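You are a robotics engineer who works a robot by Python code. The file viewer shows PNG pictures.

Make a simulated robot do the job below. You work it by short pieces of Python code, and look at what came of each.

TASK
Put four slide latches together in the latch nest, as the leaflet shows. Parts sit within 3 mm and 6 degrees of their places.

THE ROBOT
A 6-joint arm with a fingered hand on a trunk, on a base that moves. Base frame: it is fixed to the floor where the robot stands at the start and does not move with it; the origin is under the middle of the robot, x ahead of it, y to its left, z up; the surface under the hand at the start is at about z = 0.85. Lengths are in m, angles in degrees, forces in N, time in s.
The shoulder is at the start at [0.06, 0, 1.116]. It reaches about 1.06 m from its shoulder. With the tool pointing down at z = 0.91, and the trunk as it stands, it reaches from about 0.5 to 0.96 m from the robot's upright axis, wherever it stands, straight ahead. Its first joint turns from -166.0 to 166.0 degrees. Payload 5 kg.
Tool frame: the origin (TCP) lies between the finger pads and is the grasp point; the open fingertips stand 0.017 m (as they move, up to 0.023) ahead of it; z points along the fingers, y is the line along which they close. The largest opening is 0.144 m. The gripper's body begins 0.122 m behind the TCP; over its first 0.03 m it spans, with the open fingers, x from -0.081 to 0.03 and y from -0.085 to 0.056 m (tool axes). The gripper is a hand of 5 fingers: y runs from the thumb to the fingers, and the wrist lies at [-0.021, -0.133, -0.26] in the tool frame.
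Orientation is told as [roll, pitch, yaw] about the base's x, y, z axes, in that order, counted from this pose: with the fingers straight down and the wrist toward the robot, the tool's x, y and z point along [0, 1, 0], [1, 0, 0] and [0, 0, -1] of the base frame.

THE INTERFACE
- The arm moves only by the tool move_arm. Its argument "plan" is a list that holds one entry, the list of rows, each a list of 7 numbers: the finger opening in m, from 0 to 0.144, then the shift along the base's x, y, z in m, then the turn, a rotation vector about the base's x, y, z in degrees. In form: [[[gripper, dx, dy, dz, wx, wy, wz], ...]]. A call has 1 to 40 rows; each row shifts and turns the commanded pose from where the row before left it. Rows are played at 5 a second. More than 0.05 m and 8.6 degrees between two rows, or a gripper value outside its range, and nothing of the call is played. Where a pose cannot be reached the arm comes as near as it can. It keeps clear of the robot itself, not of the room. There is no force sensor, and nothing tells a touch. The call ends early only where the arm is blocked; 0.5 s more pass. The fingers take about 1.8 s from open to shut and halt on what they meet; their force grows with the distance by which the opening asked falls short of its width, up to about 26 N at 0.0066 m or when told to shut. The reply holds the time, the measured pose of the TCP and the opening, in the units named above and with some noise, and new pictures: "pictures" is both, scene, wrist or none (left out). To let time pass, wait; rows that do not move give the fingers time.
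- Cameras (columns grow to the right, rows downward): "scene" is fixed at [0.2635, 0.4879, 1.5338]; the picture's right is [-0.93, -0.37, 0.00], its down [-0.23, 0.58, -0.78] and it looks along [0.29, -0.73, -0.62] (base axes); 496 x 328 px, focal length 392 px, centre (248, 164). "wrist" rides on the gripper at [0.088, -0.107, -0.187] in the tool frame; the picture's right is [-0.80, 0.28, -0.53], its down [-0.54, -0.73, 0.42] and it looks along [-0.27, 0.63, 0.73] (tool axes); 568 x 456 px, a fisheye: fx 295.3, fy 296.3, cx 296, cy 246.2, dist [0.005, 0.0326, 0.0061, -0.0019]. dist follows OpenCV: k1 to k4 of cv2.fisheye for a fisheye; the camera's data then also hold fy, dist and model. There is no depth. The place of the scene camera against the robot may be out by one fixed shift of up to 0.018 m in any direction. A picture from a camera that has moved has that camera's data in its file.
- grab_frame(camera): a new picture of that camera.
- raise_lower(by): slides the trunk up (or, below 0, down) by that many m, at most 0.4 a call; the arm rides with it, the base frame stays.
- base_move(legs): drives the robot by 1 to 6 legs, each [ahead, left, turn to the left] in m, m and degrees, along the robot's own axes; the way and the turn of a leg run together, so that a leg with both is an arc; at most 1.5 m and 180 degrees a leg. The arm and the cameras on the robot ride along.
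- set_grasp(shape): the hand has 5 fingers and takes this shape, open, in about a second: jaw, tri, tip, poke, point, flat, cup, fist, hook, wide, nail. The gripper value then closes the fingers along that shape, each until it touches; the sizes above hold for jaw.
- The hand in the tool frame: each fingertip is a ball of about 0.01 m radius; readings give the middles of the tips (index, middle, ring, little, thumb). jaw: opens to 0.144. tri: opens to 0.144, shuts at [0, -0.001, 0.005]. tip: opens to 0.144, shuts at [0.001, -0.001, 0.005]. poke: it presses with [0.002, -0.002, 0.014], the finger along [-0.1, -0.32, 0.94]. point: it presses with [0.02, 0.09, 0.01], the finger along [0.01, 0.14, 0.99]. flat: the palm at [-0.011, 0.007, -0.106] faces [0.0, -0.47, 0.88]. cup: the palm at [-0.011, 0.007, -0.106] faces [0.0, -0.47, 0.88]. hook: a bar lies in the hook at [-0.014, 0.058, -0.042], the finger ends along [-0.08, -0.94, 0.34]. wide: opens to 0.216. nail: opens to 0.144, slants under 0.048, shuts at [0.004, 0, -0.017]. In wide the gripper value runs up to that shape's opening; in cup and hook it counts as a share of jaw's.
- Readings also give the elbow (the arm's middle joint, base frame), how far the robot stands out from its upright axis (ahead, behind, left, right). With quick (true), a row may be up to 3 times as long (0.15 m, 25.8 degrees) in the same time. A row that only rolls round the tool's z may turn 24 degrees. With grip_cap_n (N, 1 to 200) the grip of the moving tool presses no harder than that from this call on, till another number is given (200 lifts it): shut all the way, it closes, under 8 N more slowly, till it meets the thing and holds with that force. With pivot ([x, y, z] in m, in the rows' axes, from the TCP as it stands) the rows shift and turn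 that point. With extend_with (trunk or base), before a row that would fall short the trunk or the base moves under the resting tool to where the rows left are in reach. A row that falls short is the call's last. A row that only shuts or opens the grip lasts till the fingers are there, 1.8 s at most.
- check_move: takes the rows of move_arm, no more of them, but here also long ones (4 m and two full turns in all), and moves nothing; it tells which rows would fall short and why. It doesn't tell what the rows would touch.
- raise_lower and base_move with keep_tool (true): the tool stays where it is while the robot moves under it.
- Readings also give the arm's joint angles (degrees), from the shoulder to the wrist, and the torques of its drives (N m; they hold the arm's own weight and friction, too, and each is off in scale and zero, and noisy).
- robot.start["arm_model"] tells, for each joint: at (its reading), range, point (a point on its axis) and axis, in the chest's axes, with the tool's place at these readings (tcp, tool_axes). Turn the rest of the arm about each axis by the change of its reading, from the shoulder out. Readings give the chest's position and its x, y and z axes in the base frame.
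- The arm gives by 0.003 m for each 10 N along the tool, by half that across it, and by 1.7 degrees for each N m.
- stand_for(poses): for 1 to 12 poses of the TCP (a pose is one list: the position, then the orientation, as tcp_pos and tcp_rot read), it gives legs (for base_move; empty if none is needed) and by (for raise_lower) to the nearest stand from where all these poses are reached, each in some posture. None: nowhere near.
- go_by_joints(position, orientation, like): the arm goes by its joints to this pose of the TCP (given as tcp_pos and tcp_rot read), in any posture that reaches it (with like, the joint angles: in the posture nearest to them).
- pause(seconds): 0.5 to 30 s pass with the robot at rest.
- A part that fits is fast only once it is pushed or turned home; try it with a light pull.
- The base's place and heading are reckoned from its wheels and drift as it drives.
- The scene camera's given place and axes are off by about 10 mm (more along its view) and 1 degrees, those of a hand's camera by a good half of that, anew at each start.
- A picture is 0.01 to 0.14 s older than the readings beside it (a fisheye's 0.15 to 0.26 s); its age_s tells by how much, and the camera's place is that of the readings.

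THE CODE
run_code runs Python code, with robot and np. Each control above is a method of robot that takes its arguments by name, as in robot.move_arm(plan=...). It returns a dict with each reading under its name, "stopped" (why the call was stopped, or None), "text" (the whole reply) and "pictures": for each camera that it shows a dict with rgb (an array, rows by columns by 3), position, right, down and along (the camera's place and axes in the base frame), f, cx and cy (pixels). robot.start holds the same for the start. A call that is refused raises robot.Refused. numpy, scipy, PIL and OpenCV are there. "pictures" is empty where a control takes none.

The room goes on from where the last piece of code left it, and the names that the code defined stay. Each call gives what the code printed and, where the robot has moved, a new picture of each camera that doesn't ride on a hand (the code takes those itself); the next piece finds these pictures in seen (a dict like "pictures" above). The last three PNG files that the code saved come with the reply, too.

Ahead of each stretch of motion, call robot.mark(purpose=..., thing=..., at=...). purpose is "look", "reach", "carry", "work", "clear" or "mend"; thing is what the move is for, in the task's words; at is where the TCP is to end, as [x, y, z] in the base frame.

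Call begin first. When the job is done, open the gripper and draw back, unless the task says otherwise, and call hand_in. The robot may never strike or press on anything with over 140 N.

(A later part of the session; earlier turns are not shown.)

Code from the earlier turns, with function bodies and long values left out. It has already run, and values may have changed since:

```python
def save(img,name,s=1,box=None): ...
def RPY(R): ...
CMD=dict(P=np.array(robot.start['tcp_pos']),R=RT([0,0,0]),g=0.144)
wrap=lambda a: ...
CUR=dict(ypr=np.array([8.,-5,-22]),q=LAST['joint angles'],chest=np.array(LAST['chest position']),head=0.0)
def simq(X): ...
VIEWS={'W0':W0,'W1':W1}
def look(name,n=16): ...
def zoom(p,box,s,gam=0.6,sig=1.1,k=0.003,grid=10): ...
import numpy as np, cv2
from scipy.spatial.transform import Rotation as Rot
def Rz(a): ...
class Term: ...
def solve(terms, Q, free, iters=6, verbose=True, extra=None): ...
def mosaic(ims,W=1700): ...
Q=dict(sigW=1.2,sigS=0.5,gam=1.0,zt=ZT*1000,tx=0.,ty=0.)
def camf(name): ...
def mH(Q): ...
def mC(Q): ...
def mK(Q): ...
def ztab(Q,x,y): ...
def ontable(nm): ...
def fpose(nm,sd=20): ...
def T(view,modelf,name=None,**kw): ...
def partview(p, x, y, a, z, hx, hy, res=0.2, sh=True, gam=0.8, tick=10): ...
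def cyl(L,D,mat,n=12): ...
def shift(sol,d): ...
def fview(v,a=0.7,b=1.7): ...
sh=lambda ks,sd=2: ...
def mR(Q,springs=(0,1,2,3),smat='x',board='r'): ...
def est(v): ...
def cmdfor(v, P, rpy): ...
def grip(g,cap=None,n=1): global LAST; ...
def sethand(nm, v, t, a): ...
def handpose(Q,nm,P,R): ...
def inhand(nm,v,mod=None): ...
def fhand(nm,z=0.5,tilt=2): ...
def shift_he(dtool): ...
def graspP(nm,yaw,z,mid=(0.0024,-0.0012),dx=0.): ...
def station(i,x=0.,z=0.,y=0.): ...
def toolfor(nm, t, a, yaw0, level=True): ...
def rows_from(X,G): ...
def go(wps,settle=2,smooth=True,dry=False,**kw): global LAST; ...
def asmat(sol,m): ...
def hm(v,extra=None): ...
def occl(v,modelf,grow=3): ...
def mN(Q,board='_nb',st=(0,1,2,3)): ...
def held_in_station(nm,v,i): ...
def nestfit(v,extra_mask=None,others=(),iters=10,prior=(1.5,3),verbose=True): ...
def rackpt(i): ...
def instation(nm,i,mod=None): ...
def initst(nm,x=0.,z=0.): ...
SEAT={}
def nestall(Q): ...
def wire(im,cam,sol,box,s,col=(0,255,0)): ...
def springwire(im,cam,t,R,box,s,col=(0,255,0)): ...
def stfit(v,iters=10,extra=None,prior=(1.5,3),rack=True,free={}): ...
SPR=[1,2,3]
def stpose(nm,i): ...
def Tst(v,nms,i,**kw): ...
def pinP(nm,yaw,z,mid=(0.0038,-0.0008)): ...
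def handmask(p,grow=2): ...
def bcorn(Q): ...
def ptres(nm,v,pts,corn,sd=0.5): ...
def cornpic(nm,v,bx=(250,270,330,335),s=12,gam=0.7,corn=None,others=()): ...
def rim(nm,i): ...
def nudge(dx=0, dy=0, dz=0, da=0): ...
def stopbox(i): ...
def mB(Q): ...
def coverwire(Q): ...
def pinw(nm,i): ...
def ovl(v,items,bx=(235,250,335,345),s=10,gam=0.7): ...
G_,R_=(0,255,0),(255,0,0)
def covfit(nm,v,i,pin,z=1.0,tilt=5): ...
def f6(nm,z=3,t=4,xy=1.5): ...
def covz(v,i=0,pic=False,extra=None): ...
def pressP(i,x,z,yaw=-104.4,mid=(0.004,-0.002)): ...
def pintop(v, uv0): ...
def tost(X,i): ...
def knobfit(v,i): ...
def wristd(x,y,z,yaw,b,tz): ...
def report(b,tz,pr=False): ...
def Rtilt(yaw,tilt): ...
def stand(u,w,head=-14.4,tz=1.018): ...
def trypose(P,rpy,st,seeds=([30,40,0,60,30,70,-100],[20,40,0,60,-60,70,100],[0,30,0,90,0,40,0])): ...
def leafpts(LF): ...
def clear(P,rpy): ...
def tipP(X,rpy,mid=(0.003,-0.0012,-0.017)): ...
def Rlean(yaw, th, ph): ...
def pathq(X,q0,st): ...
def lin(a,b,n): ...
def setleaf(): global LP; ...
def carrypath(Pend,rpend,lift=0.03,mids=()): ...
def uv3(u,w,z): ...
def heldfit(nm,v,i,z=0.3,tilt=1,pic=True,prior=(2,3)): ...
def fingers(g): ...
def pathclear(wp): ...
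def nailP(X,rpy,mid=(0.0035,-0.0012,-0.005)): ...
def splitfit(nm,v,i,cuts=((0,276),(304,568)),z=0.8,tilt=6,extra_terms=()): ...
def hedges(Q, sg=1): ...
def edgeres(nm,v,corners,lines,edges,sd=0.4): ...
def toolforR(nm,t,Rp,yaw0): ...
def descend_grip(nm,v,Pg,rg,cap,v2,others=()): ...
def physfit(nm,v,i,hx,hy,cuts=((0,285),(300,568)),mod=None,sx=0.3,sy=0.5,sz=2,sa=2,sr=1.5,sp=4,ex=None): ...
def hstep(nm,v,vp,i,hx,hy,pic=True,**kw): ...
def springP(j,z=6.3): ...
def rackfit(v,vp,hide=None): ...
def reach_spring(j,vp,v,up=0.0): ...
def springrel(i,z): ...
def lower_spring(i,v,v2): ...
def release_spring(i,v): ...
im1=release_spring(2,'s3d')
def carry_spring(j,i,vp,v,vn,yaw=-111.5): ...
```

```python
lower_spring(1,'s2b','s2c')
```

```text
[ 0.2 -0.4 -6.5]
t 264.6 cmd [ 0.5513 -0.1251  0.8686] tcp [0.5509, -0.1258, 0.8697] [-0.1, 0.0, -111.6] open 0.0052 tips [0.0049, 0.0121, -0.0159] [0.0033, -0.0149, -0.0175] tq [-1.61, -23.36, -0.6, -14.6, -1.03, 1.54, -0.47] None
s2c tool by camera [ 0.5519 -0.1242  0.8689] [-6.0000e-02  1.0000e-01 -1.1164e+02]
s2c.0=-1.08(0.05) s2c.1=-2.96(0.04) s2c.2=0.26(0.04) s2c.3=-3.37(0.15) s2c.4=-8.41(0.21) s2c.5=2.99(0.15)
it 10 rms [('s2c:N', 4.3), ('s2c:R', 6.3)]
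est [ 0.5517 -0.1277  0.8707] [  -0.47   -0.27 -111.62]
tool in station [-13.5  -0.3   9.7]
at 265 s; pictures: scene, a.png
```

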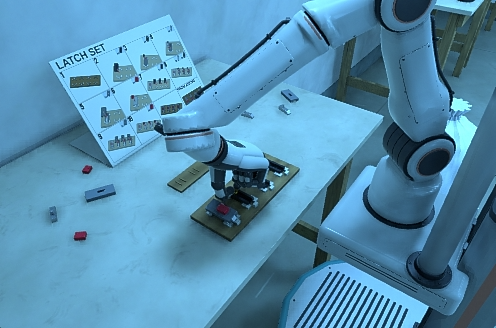

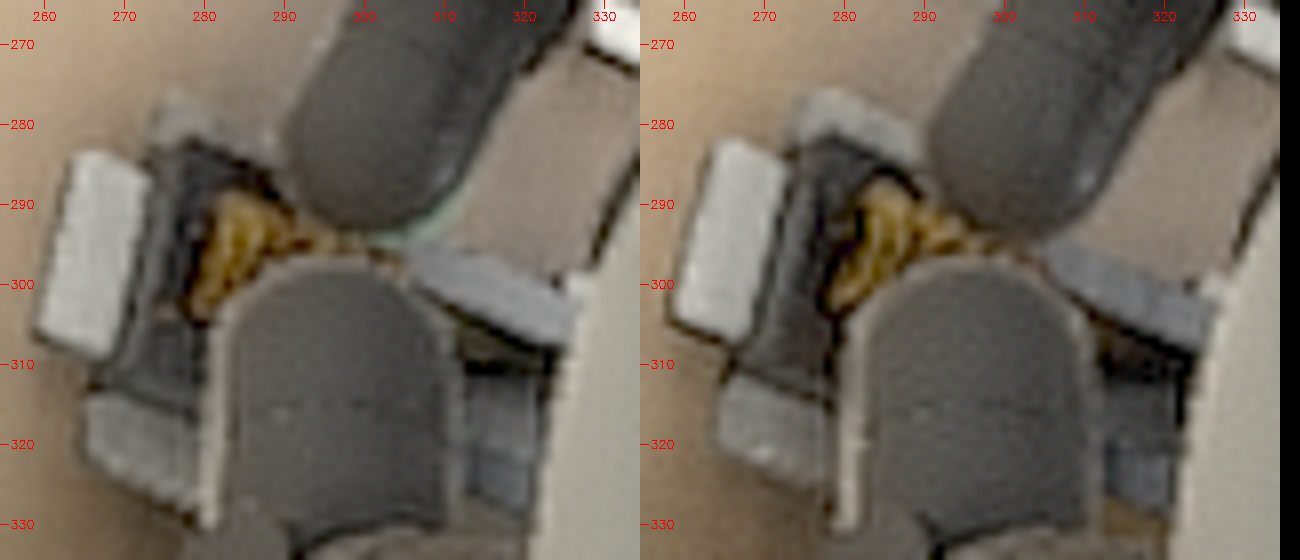

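```python
go([(*nudge(0,0,-1.2),None,0.003)],settle=0,smooth=False)
im1=release_spring(1,'s2d')
reach_spring(3,'s3a','s4a',up=0.015)
save(mosaic([im1,ovl('s4a',[],(255,265,335,335),8,0.6)],1300),'a.png')
```

```text
t 265.0 cmd [ 0.5513 -0.1251  0.8674] tcp [0.5511, -0.1262, 0.8693] [0.0, 0.0, -111.6] open 0.0053 tips [0.0049, 0.0121, -0.0159] [0.0033, -0.0149, -0.0175] tq [-0.77, -22.56, -1.03, -14.76, -0.95, 1.38, -0.43] None
t 266.5 tcp [0.549, -0.1266, 0.8679] [-0.1, 0.5, -111.6] open 0.0188 tips [0.0043, 0.0211, -0.0151] [0.0025, -0.0203, -0.0183] tq [-2.45, -22.03, -0.36, -15.59, -0.12, 0.58, -0.52]
s2d tool by camera [ 0.5498 -0.1263  0.8696] [-7.0000e-02  5.6000e-01 -1.1159e+02]
t 270.0 cmd [ 0.661  -0.2695  0.8531] tcp [0.6602, -0.2703, 0.854] [0.4, 0.5, -104.4] open 0.0188 tips [0.0039, 0.0196, -0.0147] [0.0016, -0.0208, -0.0164] tq [-1.37, -25.94, -0.22, -15.37, -1.5, 1.01, -0.51] None
s4a tool by camera [ 0.6619 -0.2699  0.8538] [   0.47    0.62 -104.37]
s4a.0=-0.87(0.13) s4a.1=-1.42(0.16) s4a.2=0.02(0.13) s4a.3=-1.30(0.66) s4a.4=-4.34(0.49) s4a.5=0.02(0.39)
it 10 rms [('s4a:N', 7.8), ('s4a:R', 3.9)]
est [ 0.6624 -0.2714  0.8546] [   0.31    0.43 -104.43]
off [-0.5  0.1 -1.7]
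at 270 s; pictures: scene, a.png
```

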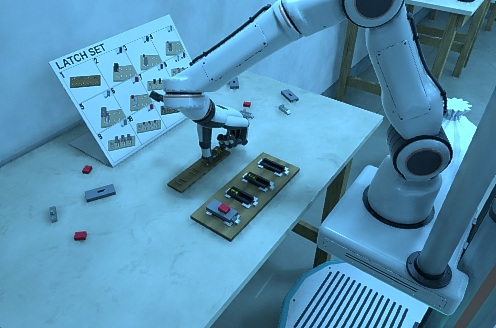

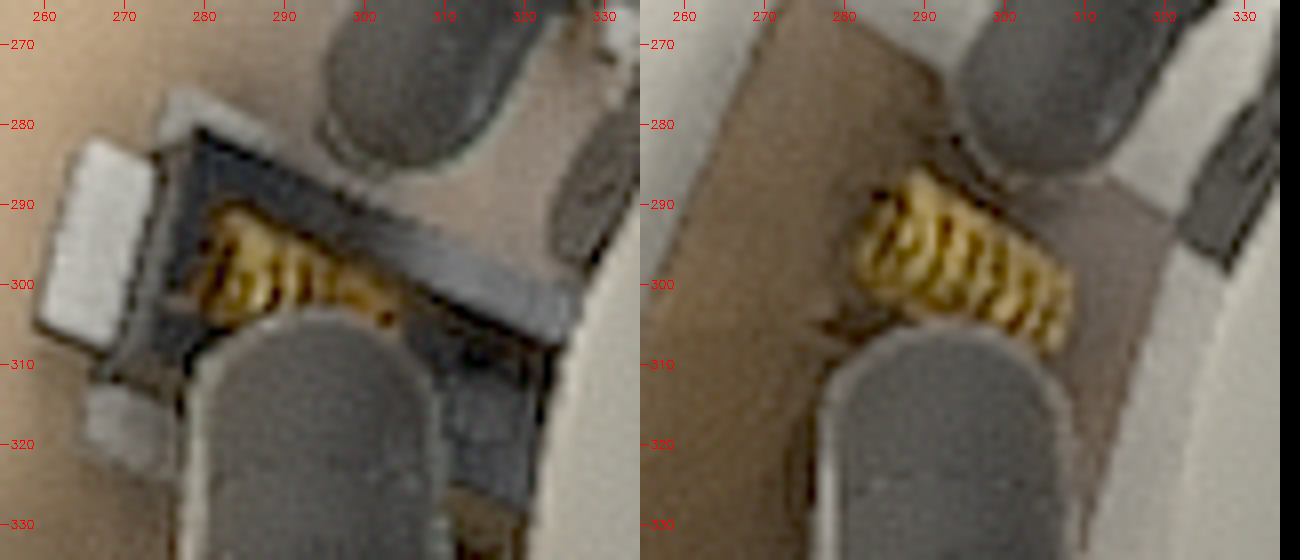

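```python
initst('Ss2',-17,3);SEAT['Ss2']=1
go([(*nudge(0.3,0,1.3),None,0.003)],settle=0,smooth=False)
carry_spring(3,3,'s4a','s4b','s3c')
```

```text
t 270.4 cmd [ 0.6608 -0.2694  0.8544] tcp [0.659, -0.2707, 0.8543] [0.4, 0.6, -104.4] open 0.0188 tips [0.0039, 0.0196, -0.0147] [0.0022, -0.0197, -0.0175] tq [-1.61, -25.78, -0.49, -14.74, -1.71, 1.05, -0.38] None
t 272.4 tcp [0.6595, -0.2693, 0.8566] [0.5, 0.5, -104.4] open 0.0054 tips [0.0052, 0.0118, -0.0158] [0.0029, -0.0164, -0.018] tq [-1.37, -25.3, -0.77, -14.71, -1.17, 1.21, -0.58]
t 275.3 cmd [ 0.5161 -0.2625  0.875 ] tcp [0.5148, -0.2631, 0.8762] [0.0, -0.2, -111.5] open 0.0051 tips [0.0049, 0.0122, -0.0161] [0.0029, -0.0164, -0.018] tq [-0.99, -17.44, -0.37, -14.84, -1.26, 1.37, -0.5] None
s4b tool by camera [ 0.5154 -0.2636  0.8774] [ 3.0000e-02 -1.9000e-01 -1.1155e+02]
s4b.0=-2.15(0.07) s4b.1=-1.40(0.05) s4b.2=0.11(0.05) s4b.3=0.75(0.24) s4b.4=-1.88(0.29) s4b.5=1.68(0.19)
it 10 rms [('s4b:N', 4.0), ('s4b:R', 5.4)]
est [ 0.5171 -0.2648  0.877 ] [  -0.12   -0.19 -111.55]
tool in station [-14.    1.1  16. ] wanted [-13.6   1.1  16.5]
at 275 s; pictures: scene, a.png
```

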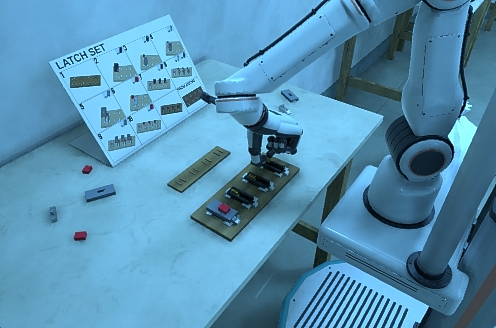

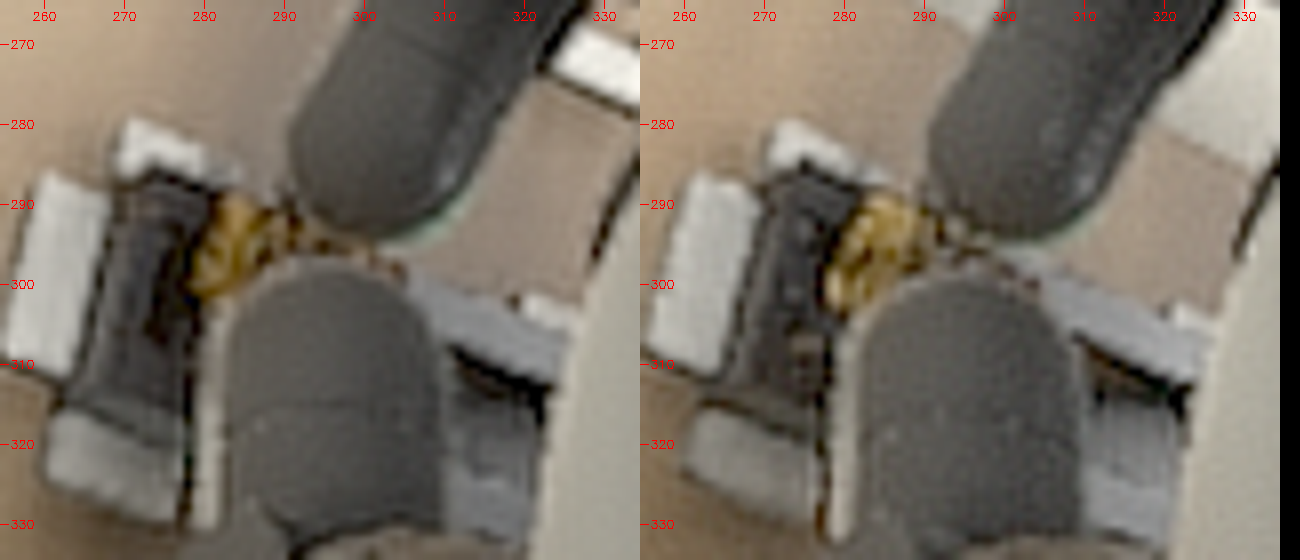

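```python
_sr=springrel
springrel=lambda i,z:_sr(i,z)+Rz(Q['Na'])@np.array([0.0008,0.0003,0])
lower_spring(3,'s4b','s4c')
springrel=_sr
for v in('b3a','b3b','b3c','b3d','b3e','b3f','b3g','b3h','b3i'):
    P,R=est(v);rd=VIEWS[v]['read'];print(v,np.round(P,4),np.round(RPY(R),1),rd['opening'],rd['fingertips'][0],rd['fingertips'][4],'rel st',np.round(tost(P,0),1))
print(pinP('B3',Q['B3a']+90,0.8573))
save(mosaic([ovl(v,[],(245,260,335,335),5,0.6) for v in('b3a','b3b','b3c','b3d','b3e','b3f','b3g','b3h','b3i')],1360),'b.png')
```

```text
[ 1.2  0.3 -7.4]
t 276.6 cmd [ 0.5148 -0.2625  0.8676] tcp [0.514, -0.2629, 0.8692] [0.0, -0.3, -111.5] open 0.0051 tips [0.0049, 0.0122, -0.0161] [0.0029, -0.0164, -0.018] tq [-1.32, -17.7, -0.97, -14.28, -1.29, 1.29, -0.52] None
s4c tool by camera [ 0.5139 -0.262   0.8697] [ 1.0000e-02 -5.0000e-02 -1.1147e+02]
s4c.0=-1.51(0.06) s4c.1=-2.46(0.05) s4c.2=0.31(0.05) s4c.3=-0.00(0.22) s4c.4=-3.17(0.28) s4c.5=-0.01(0.20)
it 10 rms [('s4c:N', 3.8), ('s4c:R', 5.4)]
est [ 0.515  -0.2643  0.8701] [  -0.12   -0.15 -111.55]
tool in station [-11.9   1.2   9.1]
b3a [ 0.3686 -0.5069  0.8908] [  0.1   0.1 -27.6] 0.0181 [0.0037, 0.0198, -0.0154] [0.0023, -0.0192, -0.0176] rel st [ 69.7 482.5  29.8]
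b3b [ 0.3696 -0.5091  0.8567] [  0.2   0.  -28. ] 0.0181 [0.0037, 0.0198, -0.0154] [0.0023, -0.0192, -0.0176] rel st [ 68.1 484.4  -4.3]
b3c [ 0.3694 -0.5108  0.8858] [  0.1   0.2 -28.2] 0.0038 [0.0055, 0.0102, -0.0148] [0.0036, -0.0156, -0.018] rel st [ 67.9 486.1  24.8]
b3d [ 0.5373 -0.0537  0.8863] [ 0.00e+00 -1.00e-01 -1.08e+02] 0.0031 [0.0055, 0.0102, -0.0148] [0.0042, -0.0155, -0.0172] rel st [18.8  1.7 25.2]
b3e [ 0.5367 -0.0554  0.8824] [  -0.3   -0.3 -104. ] 0.0031 [0.0055, 0.0102, -0.0148] [0.0042, -0.0155, -0.0172] rel st [19.   3.4 21.4]
b3f [ 0.5378 -0.0543  0.8788] [  -0.2   -0.3 -104. ] 0.0031 [0.0055, 0.0102, -0.0148] [0.0042, -0.0155, -0.0172] rel st [18.1  2.1 17.8]
b3g [ 0.5414 -0.0554  0.8787] [  -0.3   -0.3 -104. ] 0.0031 [0.0055, 0.0102, -0.0148] [0.0042, -0.0155, -0.0172] rel st [14.4  2.3 17.7]
b3h [ 0.5413 -0.0546  0.8716] [  -0.2   -0.3 -104. ] 0.0033 [0.0055, 0.0102, -0.0148] [0.0034, -0.0155, -0.017] rel st [14.7  1.6 10.6]
b3i [ 0.5295 -0.0317  0.9215] [ -0.2   0.1 -88. ] 0.0424 [0.0025, 0.032, -0.0156] [0.0021, -0.0346, -0.0183] rel st [ 31.8 -17.7  60.4]
[ 0.36975214 -0.50776067  0.8573    ]
at 277 s; pictures: scene, a.png, b.png
```

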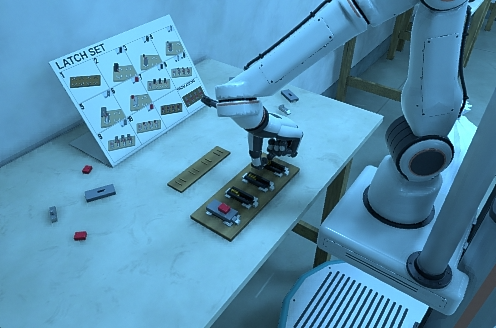

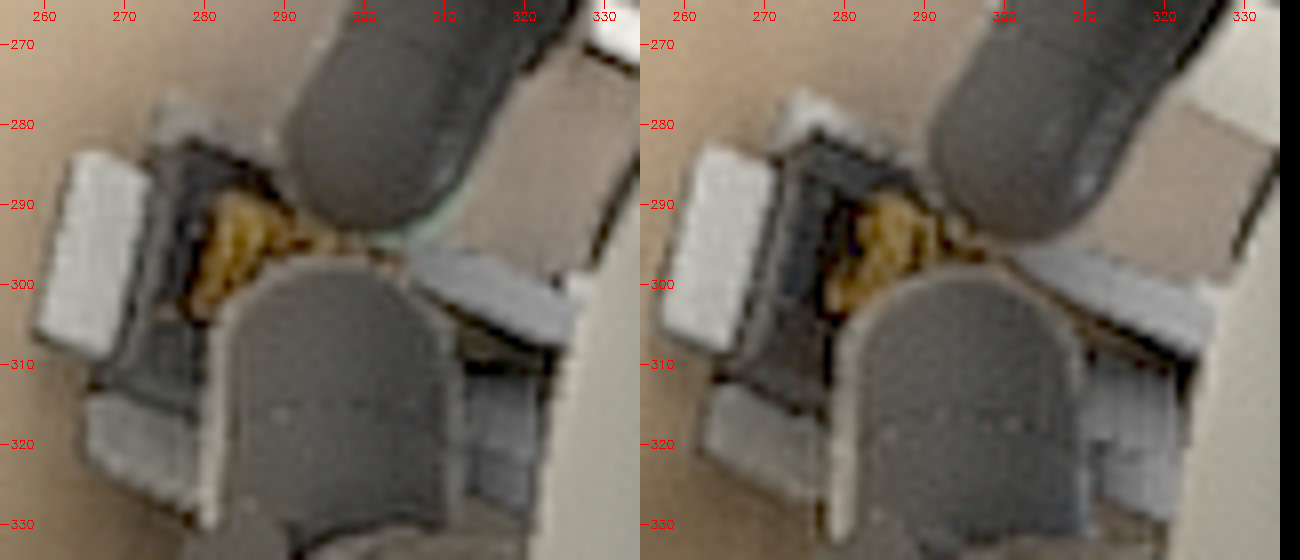

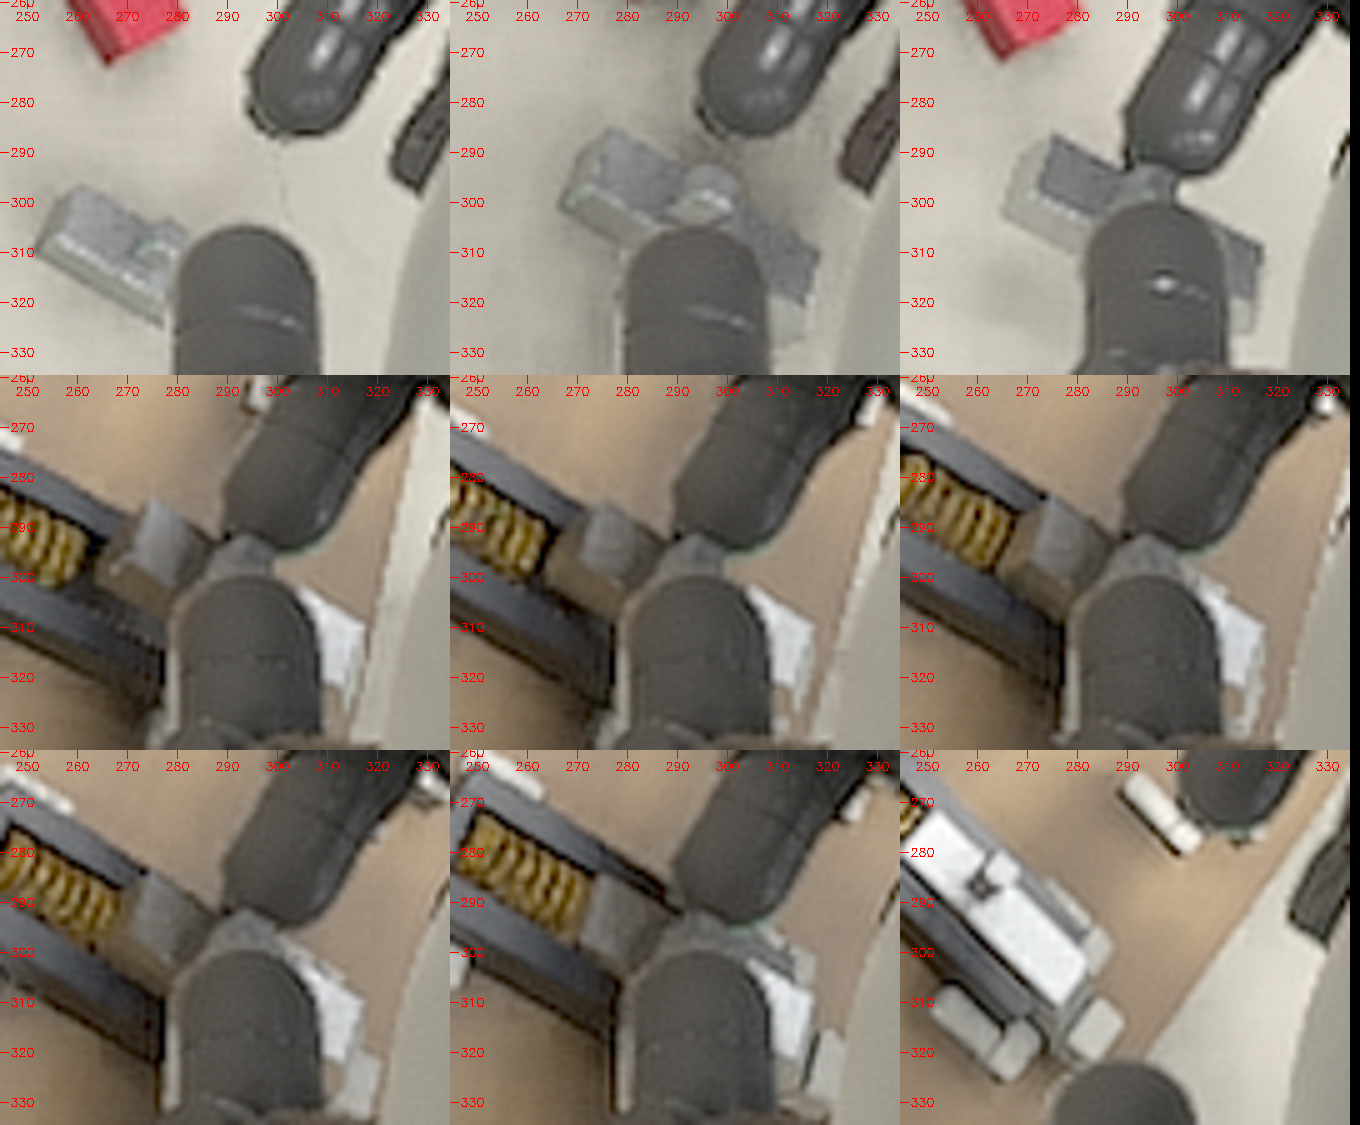

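```python
go([(*nudge(0,0,-0.6),None,0.003)],settle=0,smooth=False)
im1=release_spring(3,'s4d');initst('Ss4',-16.5,3);SEAT['Ss4']=3
OFFR=np.array([0.002,0.0,-0.0015])
yaw=wrap(Q['B2a']+90);Pg=pinP('B2',yaw,0.8573)+OFFR
robot.mark(purpose='reach',thing='bolt for latch 4',at=[float(x) for x in Pg])
P0=CMD['P'].copy();r0=CUR['ypr'].copy()
wp=[(P0+[0,0,0.015],r0,None,0.01),(P0+[0.008,-0.05,0.035],[0,0,-113],None,0.03),(Pg+[-0.005,0.03,0.04],[0,0,yaw],None,0.04),(Pg+[0,0,0.022],[0,0,yaw],None,0.02)]
go(wp,settle=3)
def hoverfit(nm,v,others):
    look(v,12);camf(v)
    ts=[T(v,ontable(n),n,margin=4) for n in (nm,)+tuple(others)]
    solve(ts,Q,fview(v,2,2.5),iters=12);print(np.round(est(v)[0],4),np.round(RPY(est(v)[1]),2))
    solve(ts[:1],Q,fpose(nm,3),iters=10)
    return ovl(v,[(ontable(n),G_) for n in (nm,)],(235,265,335,345),7)
save(mosaic([im1,hoverfit('B2','b2a',('B1','K1','H3')[:2]+('C3','C4'))],1400),'a.png')
```

```text
t 277.0 cmd [ 0.5148 -0.2625  0.867 ] tcp [0.5132, -0.2634, 0.8688] [0.0, -0.2, -111.5] open 0.0051 tips [0.0049, 0.0122, -0.0161] [0.0029, -0.0164, -0.018] tq [-1.6, -16.94, -0.09, -13.82, -1.16, 1.32, -0.43] None
t 278.5 tcp [0.5132, -0.2634, 0.8688] [0.0, -0.2, -111.5] open 0.0186 tips [0.0043, 0.0209, -0.0158] [0.003, -0.0214, -0.0178] tq [-0.9, -17.82, -0.52, -14.71, -1.25, 1.42, -0.43]
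s4d tool by camera [ 0.5135 -0.2621  0.87  ] [-4.0000e-02 -1.7000e-01 -1.1156e+02]
t 282.5 cmd [ 0.5675 -0.5615  0.8778] tcp [0.5643, -0.5629, 0.8778] [-0.4, -0.2, -123.1] open 0.0189 tips [0.0043, 0.0209, -0.0158] [0.003, -0.0214, -0.0178] tq [-1.35, -23.47, -0.91, -16.42, -1.83, 0.72, -0.53] None
b2a tool by camera [ 0.5661 -0.5607  0.8794] [  -0.26   -0.13 -123.18]
b2a.0=0.20(0.07) b2a.1=-0.51(0.10) b2a.2=0.36(0.05) b2a.3=-1.08(0.35) b2a.4=-0.68(0.28) b2a.5=3.37(0.27)
it 12 rms [('b2a:B2', 4.7), ('b2a:B1', 11.5), ('b2a:K1', 3.7), ('b2a:C3', 2.8), ('b2a:C4', 3.4)]
[ 0.5654 -0.5614  0.8797] [  -0.39   -0.15 -123.03]
B2x=561.58(0.25) B2y=-558.64(0.32) B2a=149.62(1.15)
it 10 rms [('b2a:B2', 4.7)]
at 283 s; pictures: scene, a.png
```

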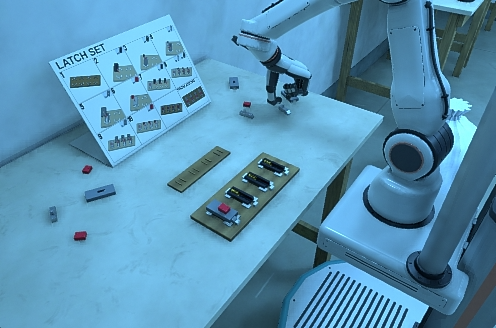

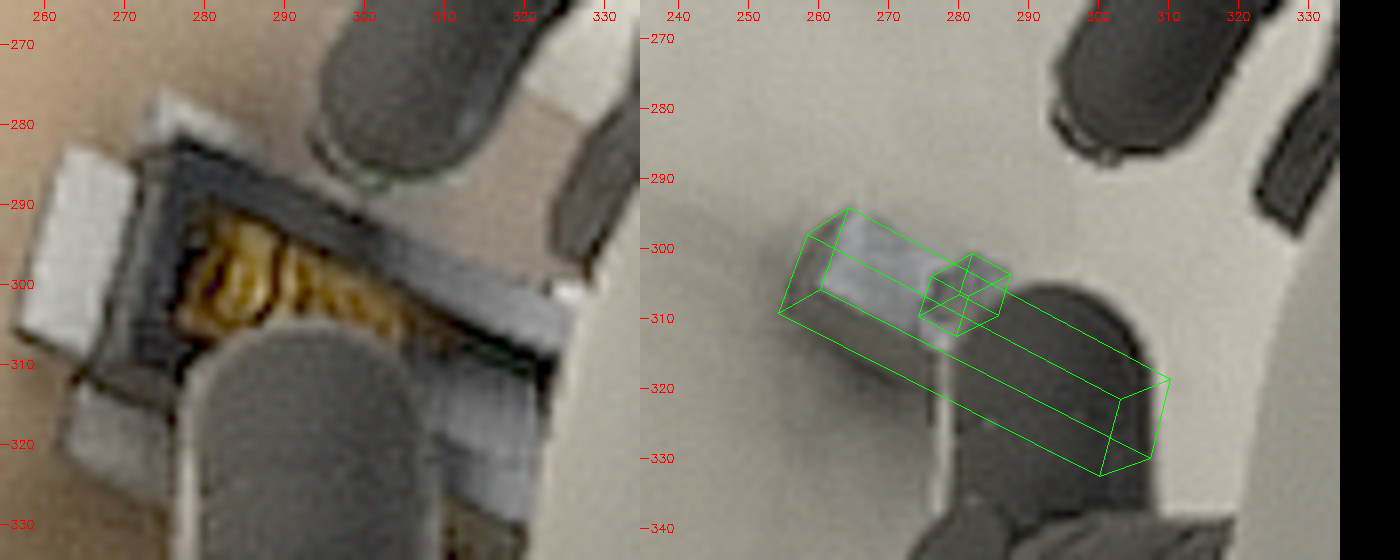

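```python
Q['B2a']=147.5;Q['B2x']=561.8;Q['B2y']=-558.3
yaw=wrap(Q['B2a']+90)
descend_grip('B2','b2a',pinP('B2',yaw,0.8572),[0,0,yaw],10,'b2b',('B1','K1','C3','C4'))
sethand('B2','b2b',[Q['B2x'],Q['B2y'],850],Q['B2a']);print([round(Q['B2h'+k],2) for k in 'xyzrpa'])
save(mosaic([ovl('b2b',[],(255,275,330,335),9,0.7),ovl('b2b',[(inhand('B2','b2b'),G_)],(255,275,330,335),9,0.7)],1400),'a.png')
```

```text
t 283.8 cmd [ 0.5675 -0.5617  0.8553] tcp [0.567, -0.5627, 0.8567] [-0.4, -0.2, -123.1] open 0.0189 tips [0.0043, 0.0209, -0.0158] [0.003, -0.0214, -0.0178] tq [-1.21, -24.77, -0.2, -15.46, -1.72, 0.75, -0.46] None
t 285.5 tcp [0.5657, -0.5628, 0.8567] [-0.3, -0.3, -123.1] open 0.0019 tips [0.0056, 0.0095, -0.0152] [0.0034, -0.0133, -0.019] tq [-0.66, -23.91, -0.88, -15.95, -1.61, 0.83, -0.6]
b2b tool by camera [ 0.5667 -0.5602  0.8573] [-3.0000e-01 -1.2000e-01 -1.2317e+02]
b2b.0=0.08(0.07) b2b.1=-0.42(0.10) b2b.2=0.25(0.05) b2b.3=-0.27(0.36) b2b.4=-0.42(0.30) b2b.5=3.40(0.29)
it 10 rms [('b2b:B1', 13.8), ('b2b:K1', 4.0), ('b2b:C3', 3.2), ('b2b:C4', 5.4)]
est [ 0.5663 -0.5607  0.8575] [-4.3000e-01 -9.0000e-02 -1.2302e+02] wanted [ 0.5654 -0.5616  0.8572]
[0.41, -5.01, -7.51, -0.09, 0.43, -89.48]
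at 286 s; pictures: scene, a.png
```

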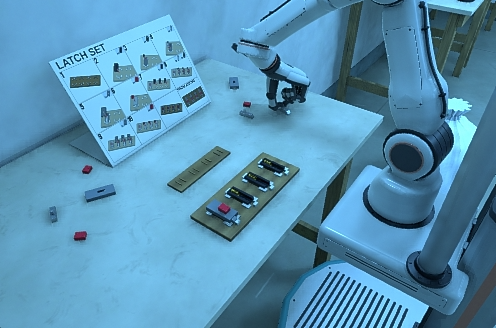

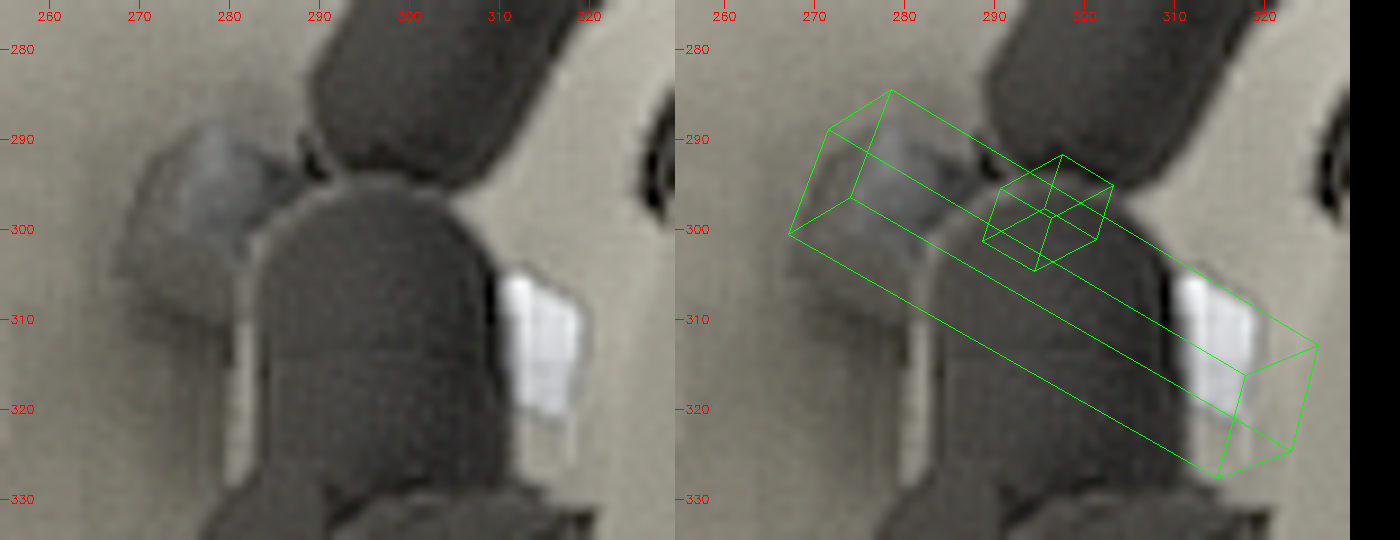

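```python
robot.mark(purpose='carry',thing='bolt for latch 4',at=[float(x) for x in station(3,14.7,10.6)])
P0=CMD['P'].copy();r0=CUR['ypr'].copy()
go([(P0+[0,0,0.014],r0,None,0.007),(P0+[-0.004,0.015,0.028],r0+[0,0,2],None,0.02)],settle=1)
look('b2c',12);camf('b2c')
bx=(258,278,328,332)
save(mosaic([ovl('b3c',[],bx,10,0.7),ovl('b2c',[],bx,10,0.7)],1400),'a.png')
```

```text
t 287.4 cmd [ 0.5635 -0.5467  0.8833] tcp [0.5611, -0.5474, 0.884] [-0.2, -0.2, -121.1] open 0.0018 tips [0.0056, 0.0095, -0.0152] [0.0034, -0.0133, -0.019] tq [-0.42, -22.86, -0.4, -16.7, -1.78, 0.65, -0.39] None
b2c tool by camera [ 0.5626 -0.5453  0.8847] [  -0.2    -0.34 -121.26]
at 287 s; pictures: scene, a.png
```

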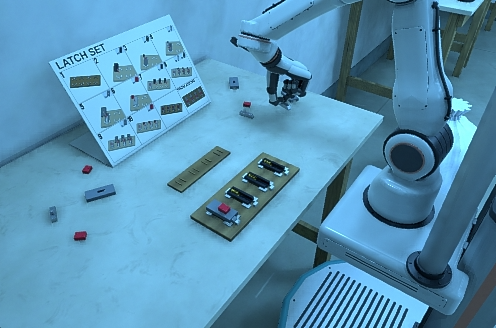

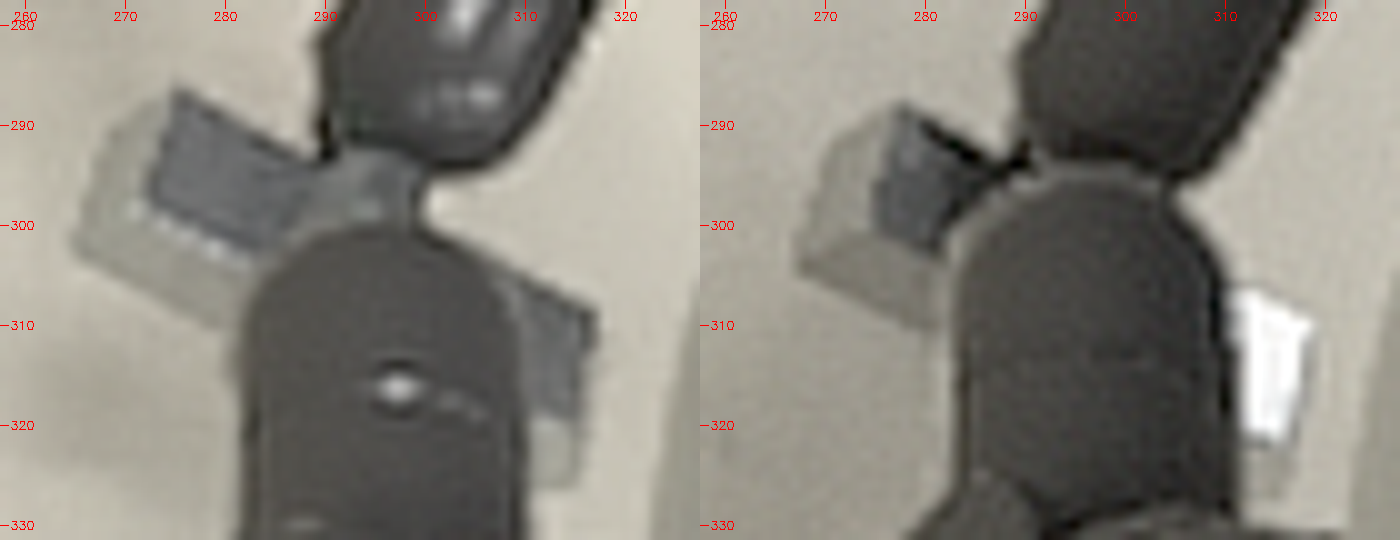

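```python
def boltfit(nm,v,pts,hz=None,i=None,sz=0.4,st_=1.2):
    F={nm+'hx':(.3,None,5),nm+'hy':(.3,None,5),nm+'hz':(.3,hz,sz),nm+'ha':(.7,None,8),nm+'hr':(1.5,0,2*st_),nm+'hp':(.7,0,st_)}
    f=ptres(nm,v,pts,bcorn);solve([],Q,F,iters=15,extra=f);print('res',np.round(f(Q)*.5,1))
    if i is not None:held_in_station(nm,v,i)
boltfit('B2','b2c',dict(trf=(277.6,287.4),trn=(274.3,299.5),brn=(267,304),tff=(319,309.3),tfn=(316,321.5)),-7.5)
def carry_bolt(nm,i,vn,mids=(),z=16.5,lift=True):
    n='Hs%d'%(i+1);Pt,rt=toolfor(nm,station(i,21,z,Q[n+'y']),Q['Na']+Q[n+'a']*0.5,-104.4,level=False)
    P,rp=cmdfor(vn,Pt,rt);rp[:2]=[0.1,0.3]
    P0=CMD['P'].copy();r0=CUR['ypr'].copy()
    wp=([(P0+[0,0,0.014],r0,None,0.007),(P0+[0,0,0.028],r0,None,0.015)] if lift else [])+[(np.array(p),np.array(r_),None,0.04) for p,r_ in mids]+[(P+[0,0,0.012],rp,None,0.035),(P,rp,None,0.007)]
    go(wp,settle=3)
def boltlook(nm,v,vp,i,bx=(250,275,330,335)):
    look(v,12);camf(v)
    for j in range(6):Q[v+'.%d'%j]=Q[vp+'.%d'%j]
    stfit(v,extra=occl(v,inhand(nm,v),3),prior=(2,3));held_in_station(nm,v,i)
    save(np.vstack([ovl(v,[],bx,13,0.6),cornpic(nm,v,bx,13,0.6,bcorn,[rim('Hs%d'%(i+1),i)])]),'a.png')
carry_bolt('B2',3,'s4c',[(station(3,21,42,70),[0,0,-108])],lift=False)
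boltlook('B2','b2d','s4c',3)
```

```text
B2hx=-0.92(0.44) B2hy=-4.95(0.32) B2hz=-7.69(0.39) B2ha=-85.71(0.65) B2hr=-0.86(1.70) B2hp=1.85(0.83)
it 3 rms []
res [-0.  -0.3 -0.4  0.2 -0.5 -0.2  0.3  0.1  0.9  0.1]
t 291.7 cmd [ 0.4875 -0.2561  0.8828] tcp [0.4868, -0.255, 0.8829] [0.1, 0.1, -108.7] open 0.0009 tips [0.0056, 0.0095, -0.0152] [0.0026, -0.0117, -0.0178] tq [-0.68, -14.71, -0.58, -15.28, -1.42, 1.44, -0.54] None
b2d tool by camera [ 0.4857 -0.2552  0.8839] [ 9.0000e-02  8.0000e-02 -1.0875e+02]
b2d.0=-2.33(0.06) b2d.1=-2.98(0.04) b2d.2=-0.51(0.05) b2d.3=0.46(0.19) b2d.4=-1.90(0.27) b2d.5=1.13(0.17)
it 10 rms [('b2d:N', 4.9), ('b2d:R', 5.2)]
est [ 0.4883 -0.2574  0.8845] [-4.0000e-02  6.0000e-02 -1.0876e+02]
part in station 4 xyz [20.52 -0.22 15.84] rpy [-0.92  1.82 -0.09]
trf [277.5 287.1] trn [273.9 299.7] brn [266.5 303.8] brf [270.2 291.6] tff [319.3 309.4] tfn [316.8 321.6] pin [299.4 298.4]
at 292 s; pictures: scene, a.png
```

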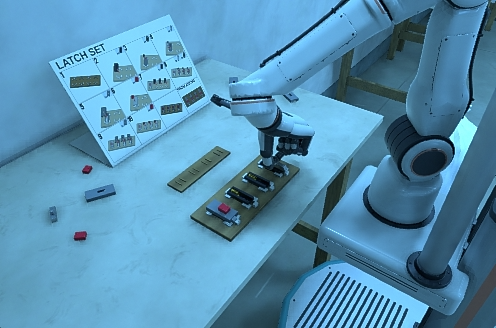

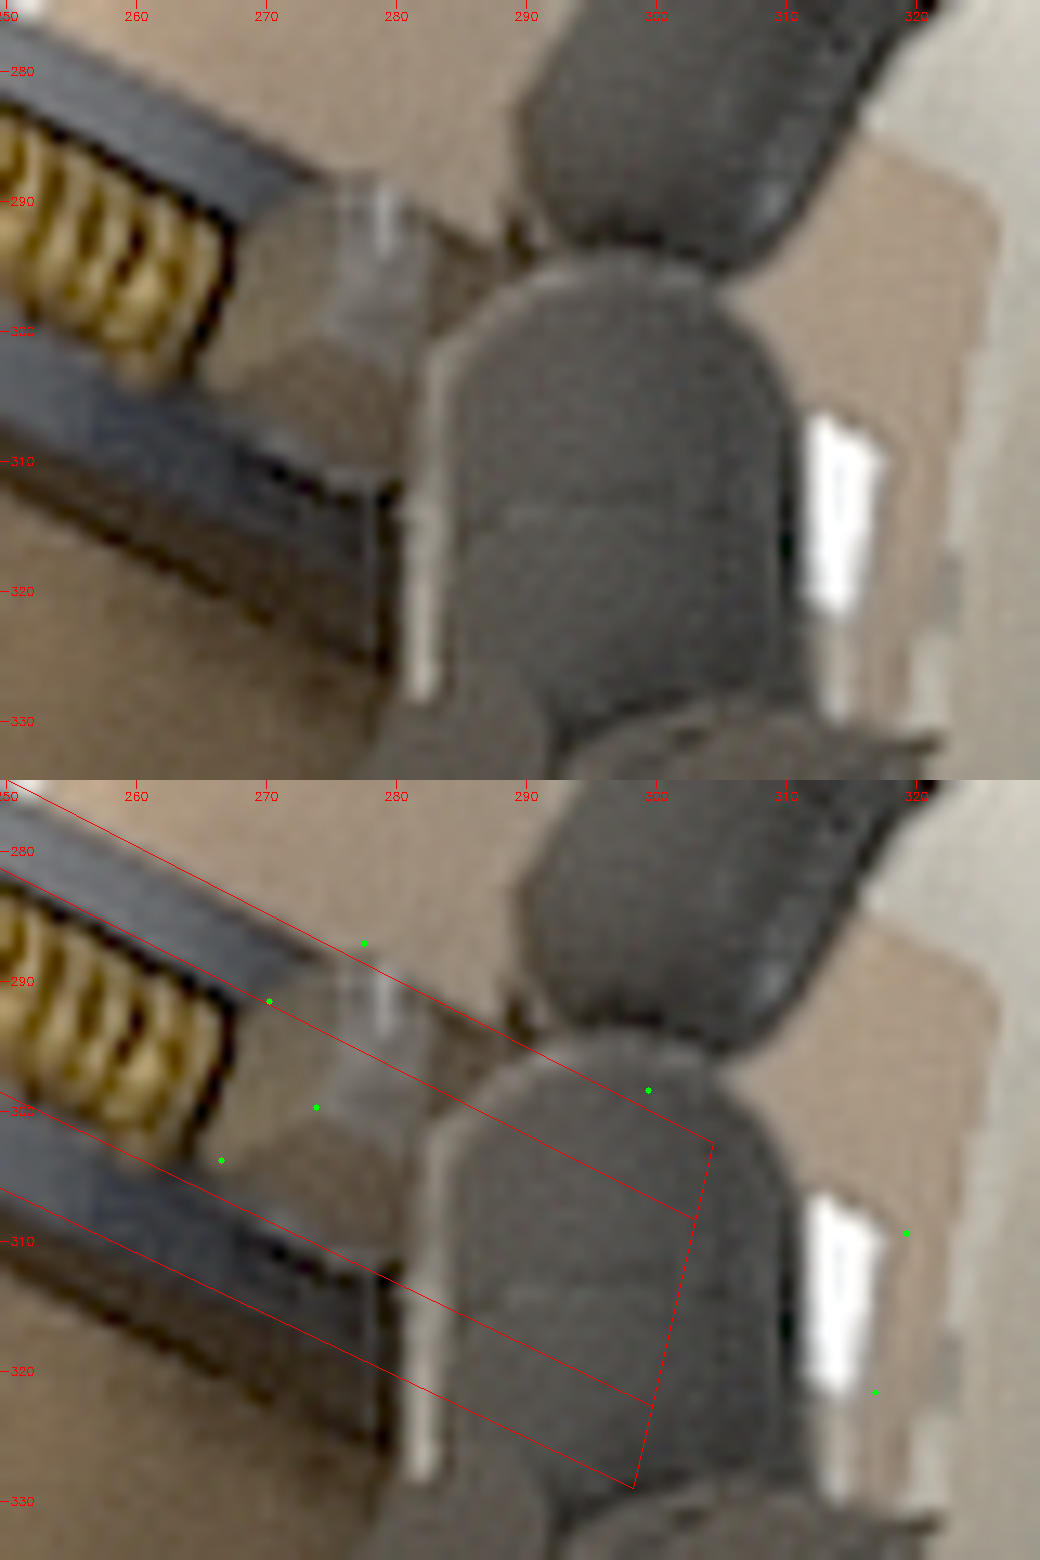

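```python
boltfit('B2','b2d',dict(trf=(278.2,287.7),trn=(274.5,299.8),brn=(266.5,304.5),tff=(317.8,309.8),tfn=(315,321.8)),-8.3,3,sz=0.6,st_=4)
def bolt_ends(nm,v,i):
    t,R=handpose(Q,nm,*est(v));L=Q['bL']
    print('rear bottom',np.round(tost(t+R@[-L/2e3,0,0],i),1),'nose bottom',np.round(tost(t+R@[L/2e3,0,0],i),1),'housing',[round(Q['Hs%d%s'%(i+1,k)],2) for k in 'xya'])
bolt_ends('B2','b2d',3)
v='b2d';bx=(225,265,295,320);im=zoom(VIEWS[v],bx,14,0.6,1.0,0.001)
im=springwire(im,camf(v)(Q),station(3,-17,3,0.6),Rz(Q['Na']),bx,14);im=wire(im,camf(v)(Q),rim('Hs4',3)(Q),bx,14,(255,0,0));save(im,'a.png')
```

```text
B2hx=-1.37(0.56) B2hy=-4.30(0.42) B2hz=-8.48(0.59) B2ha=-84.69(0.70) B2hr=-2.14(2.22) B2hp=5.78(1.00)
it 3 rms []
res [-0.3 -0.2  0.1  0.4 -0.2 -0.4 -0.2  0.   0.6  0.2]
part in station 4 xyz [19.83 -0.61 15.05] rpy [-2.21  5.75  0.92]
rear bottom [-4.2 -1.  17.5] nose bottom [43.8 -0.2 12.6] housing [np.float64(-0.43), np.float64(0.62), np.float64(0.3)]
at 292 s; pictures: a.png
```

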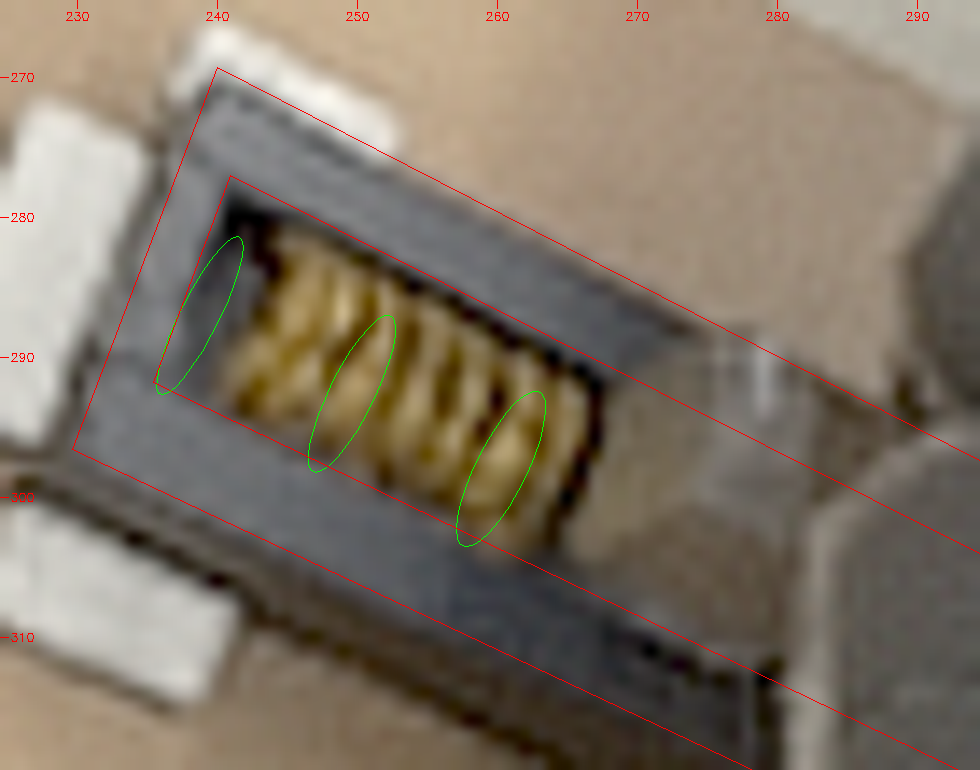

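```python
Q['Hs4y']=0.3
Q['B2hr']=-1.0
Pt,rt=toolforR('B2',station(3,21.8,13.6,0.3),Rz(Q['Na']+0.1)@Rot.from_euler('xy',[-1,0.5],degrees=True).as_matrix(),-104.4)
P,rp=cmdfor('b2d',Pt,rt);print(P-CMD['P'],rp,CUR['ypr'])
go([(P,rp,None,0.003)],settle=2)
boltlook('B2','b2e','b2d',3)
```

```text
[-0.00143979 -0.00062499 -0.00186149] [  -5.11949997   -0.24726183 -108.90162157] [ 1.00000000e-01  3.00000000e-01 -1.08094996e+02]
t 292.8 cmd [ 0.4861 -0.2568  0.8809] tcp [0.4845, -0.2571, 0.8814] [-5.1, -0.5, -109.0] open 0.0009 tips [0.0056, 0.0095, -0.0152] [0.0026, -0.0117, -0.0178] tq [-2.06, -17.18, 0.08, -14.37, -1.26, 1.33, -0.48] None
b2e tool by camera [ 0.4862 -0.255   0.8815] [  -4.92   -0.31 -109.09]
b2e.0=-1.82(0.07) b2e.1=-3.81(0.05) b2e.2=1.00(0.05) b2e.3=1.64(0.23) b2e.4=-5.52(0.31) b2e.5=3.53(0.19)
it 10 rms [('b2e:N', 4.6), ('b2e:R', 5.7)]
est [ 0.4871 -0.2585  0.882 ] [  -5.31   -0.36 -109.12]
part in station 4 xyz [21.54  0.74 12.89] rpy [-1.13  0.46  0.55]
trf [277.9 287.7] trn [274.5 300.5] brn [266.2 304.1] brf [269.7 291.7] tff [317.7 310. ] tfn [315.5 322.3] pin [299.9 299.5]
at 293 s; pictures: scene, a.png
```

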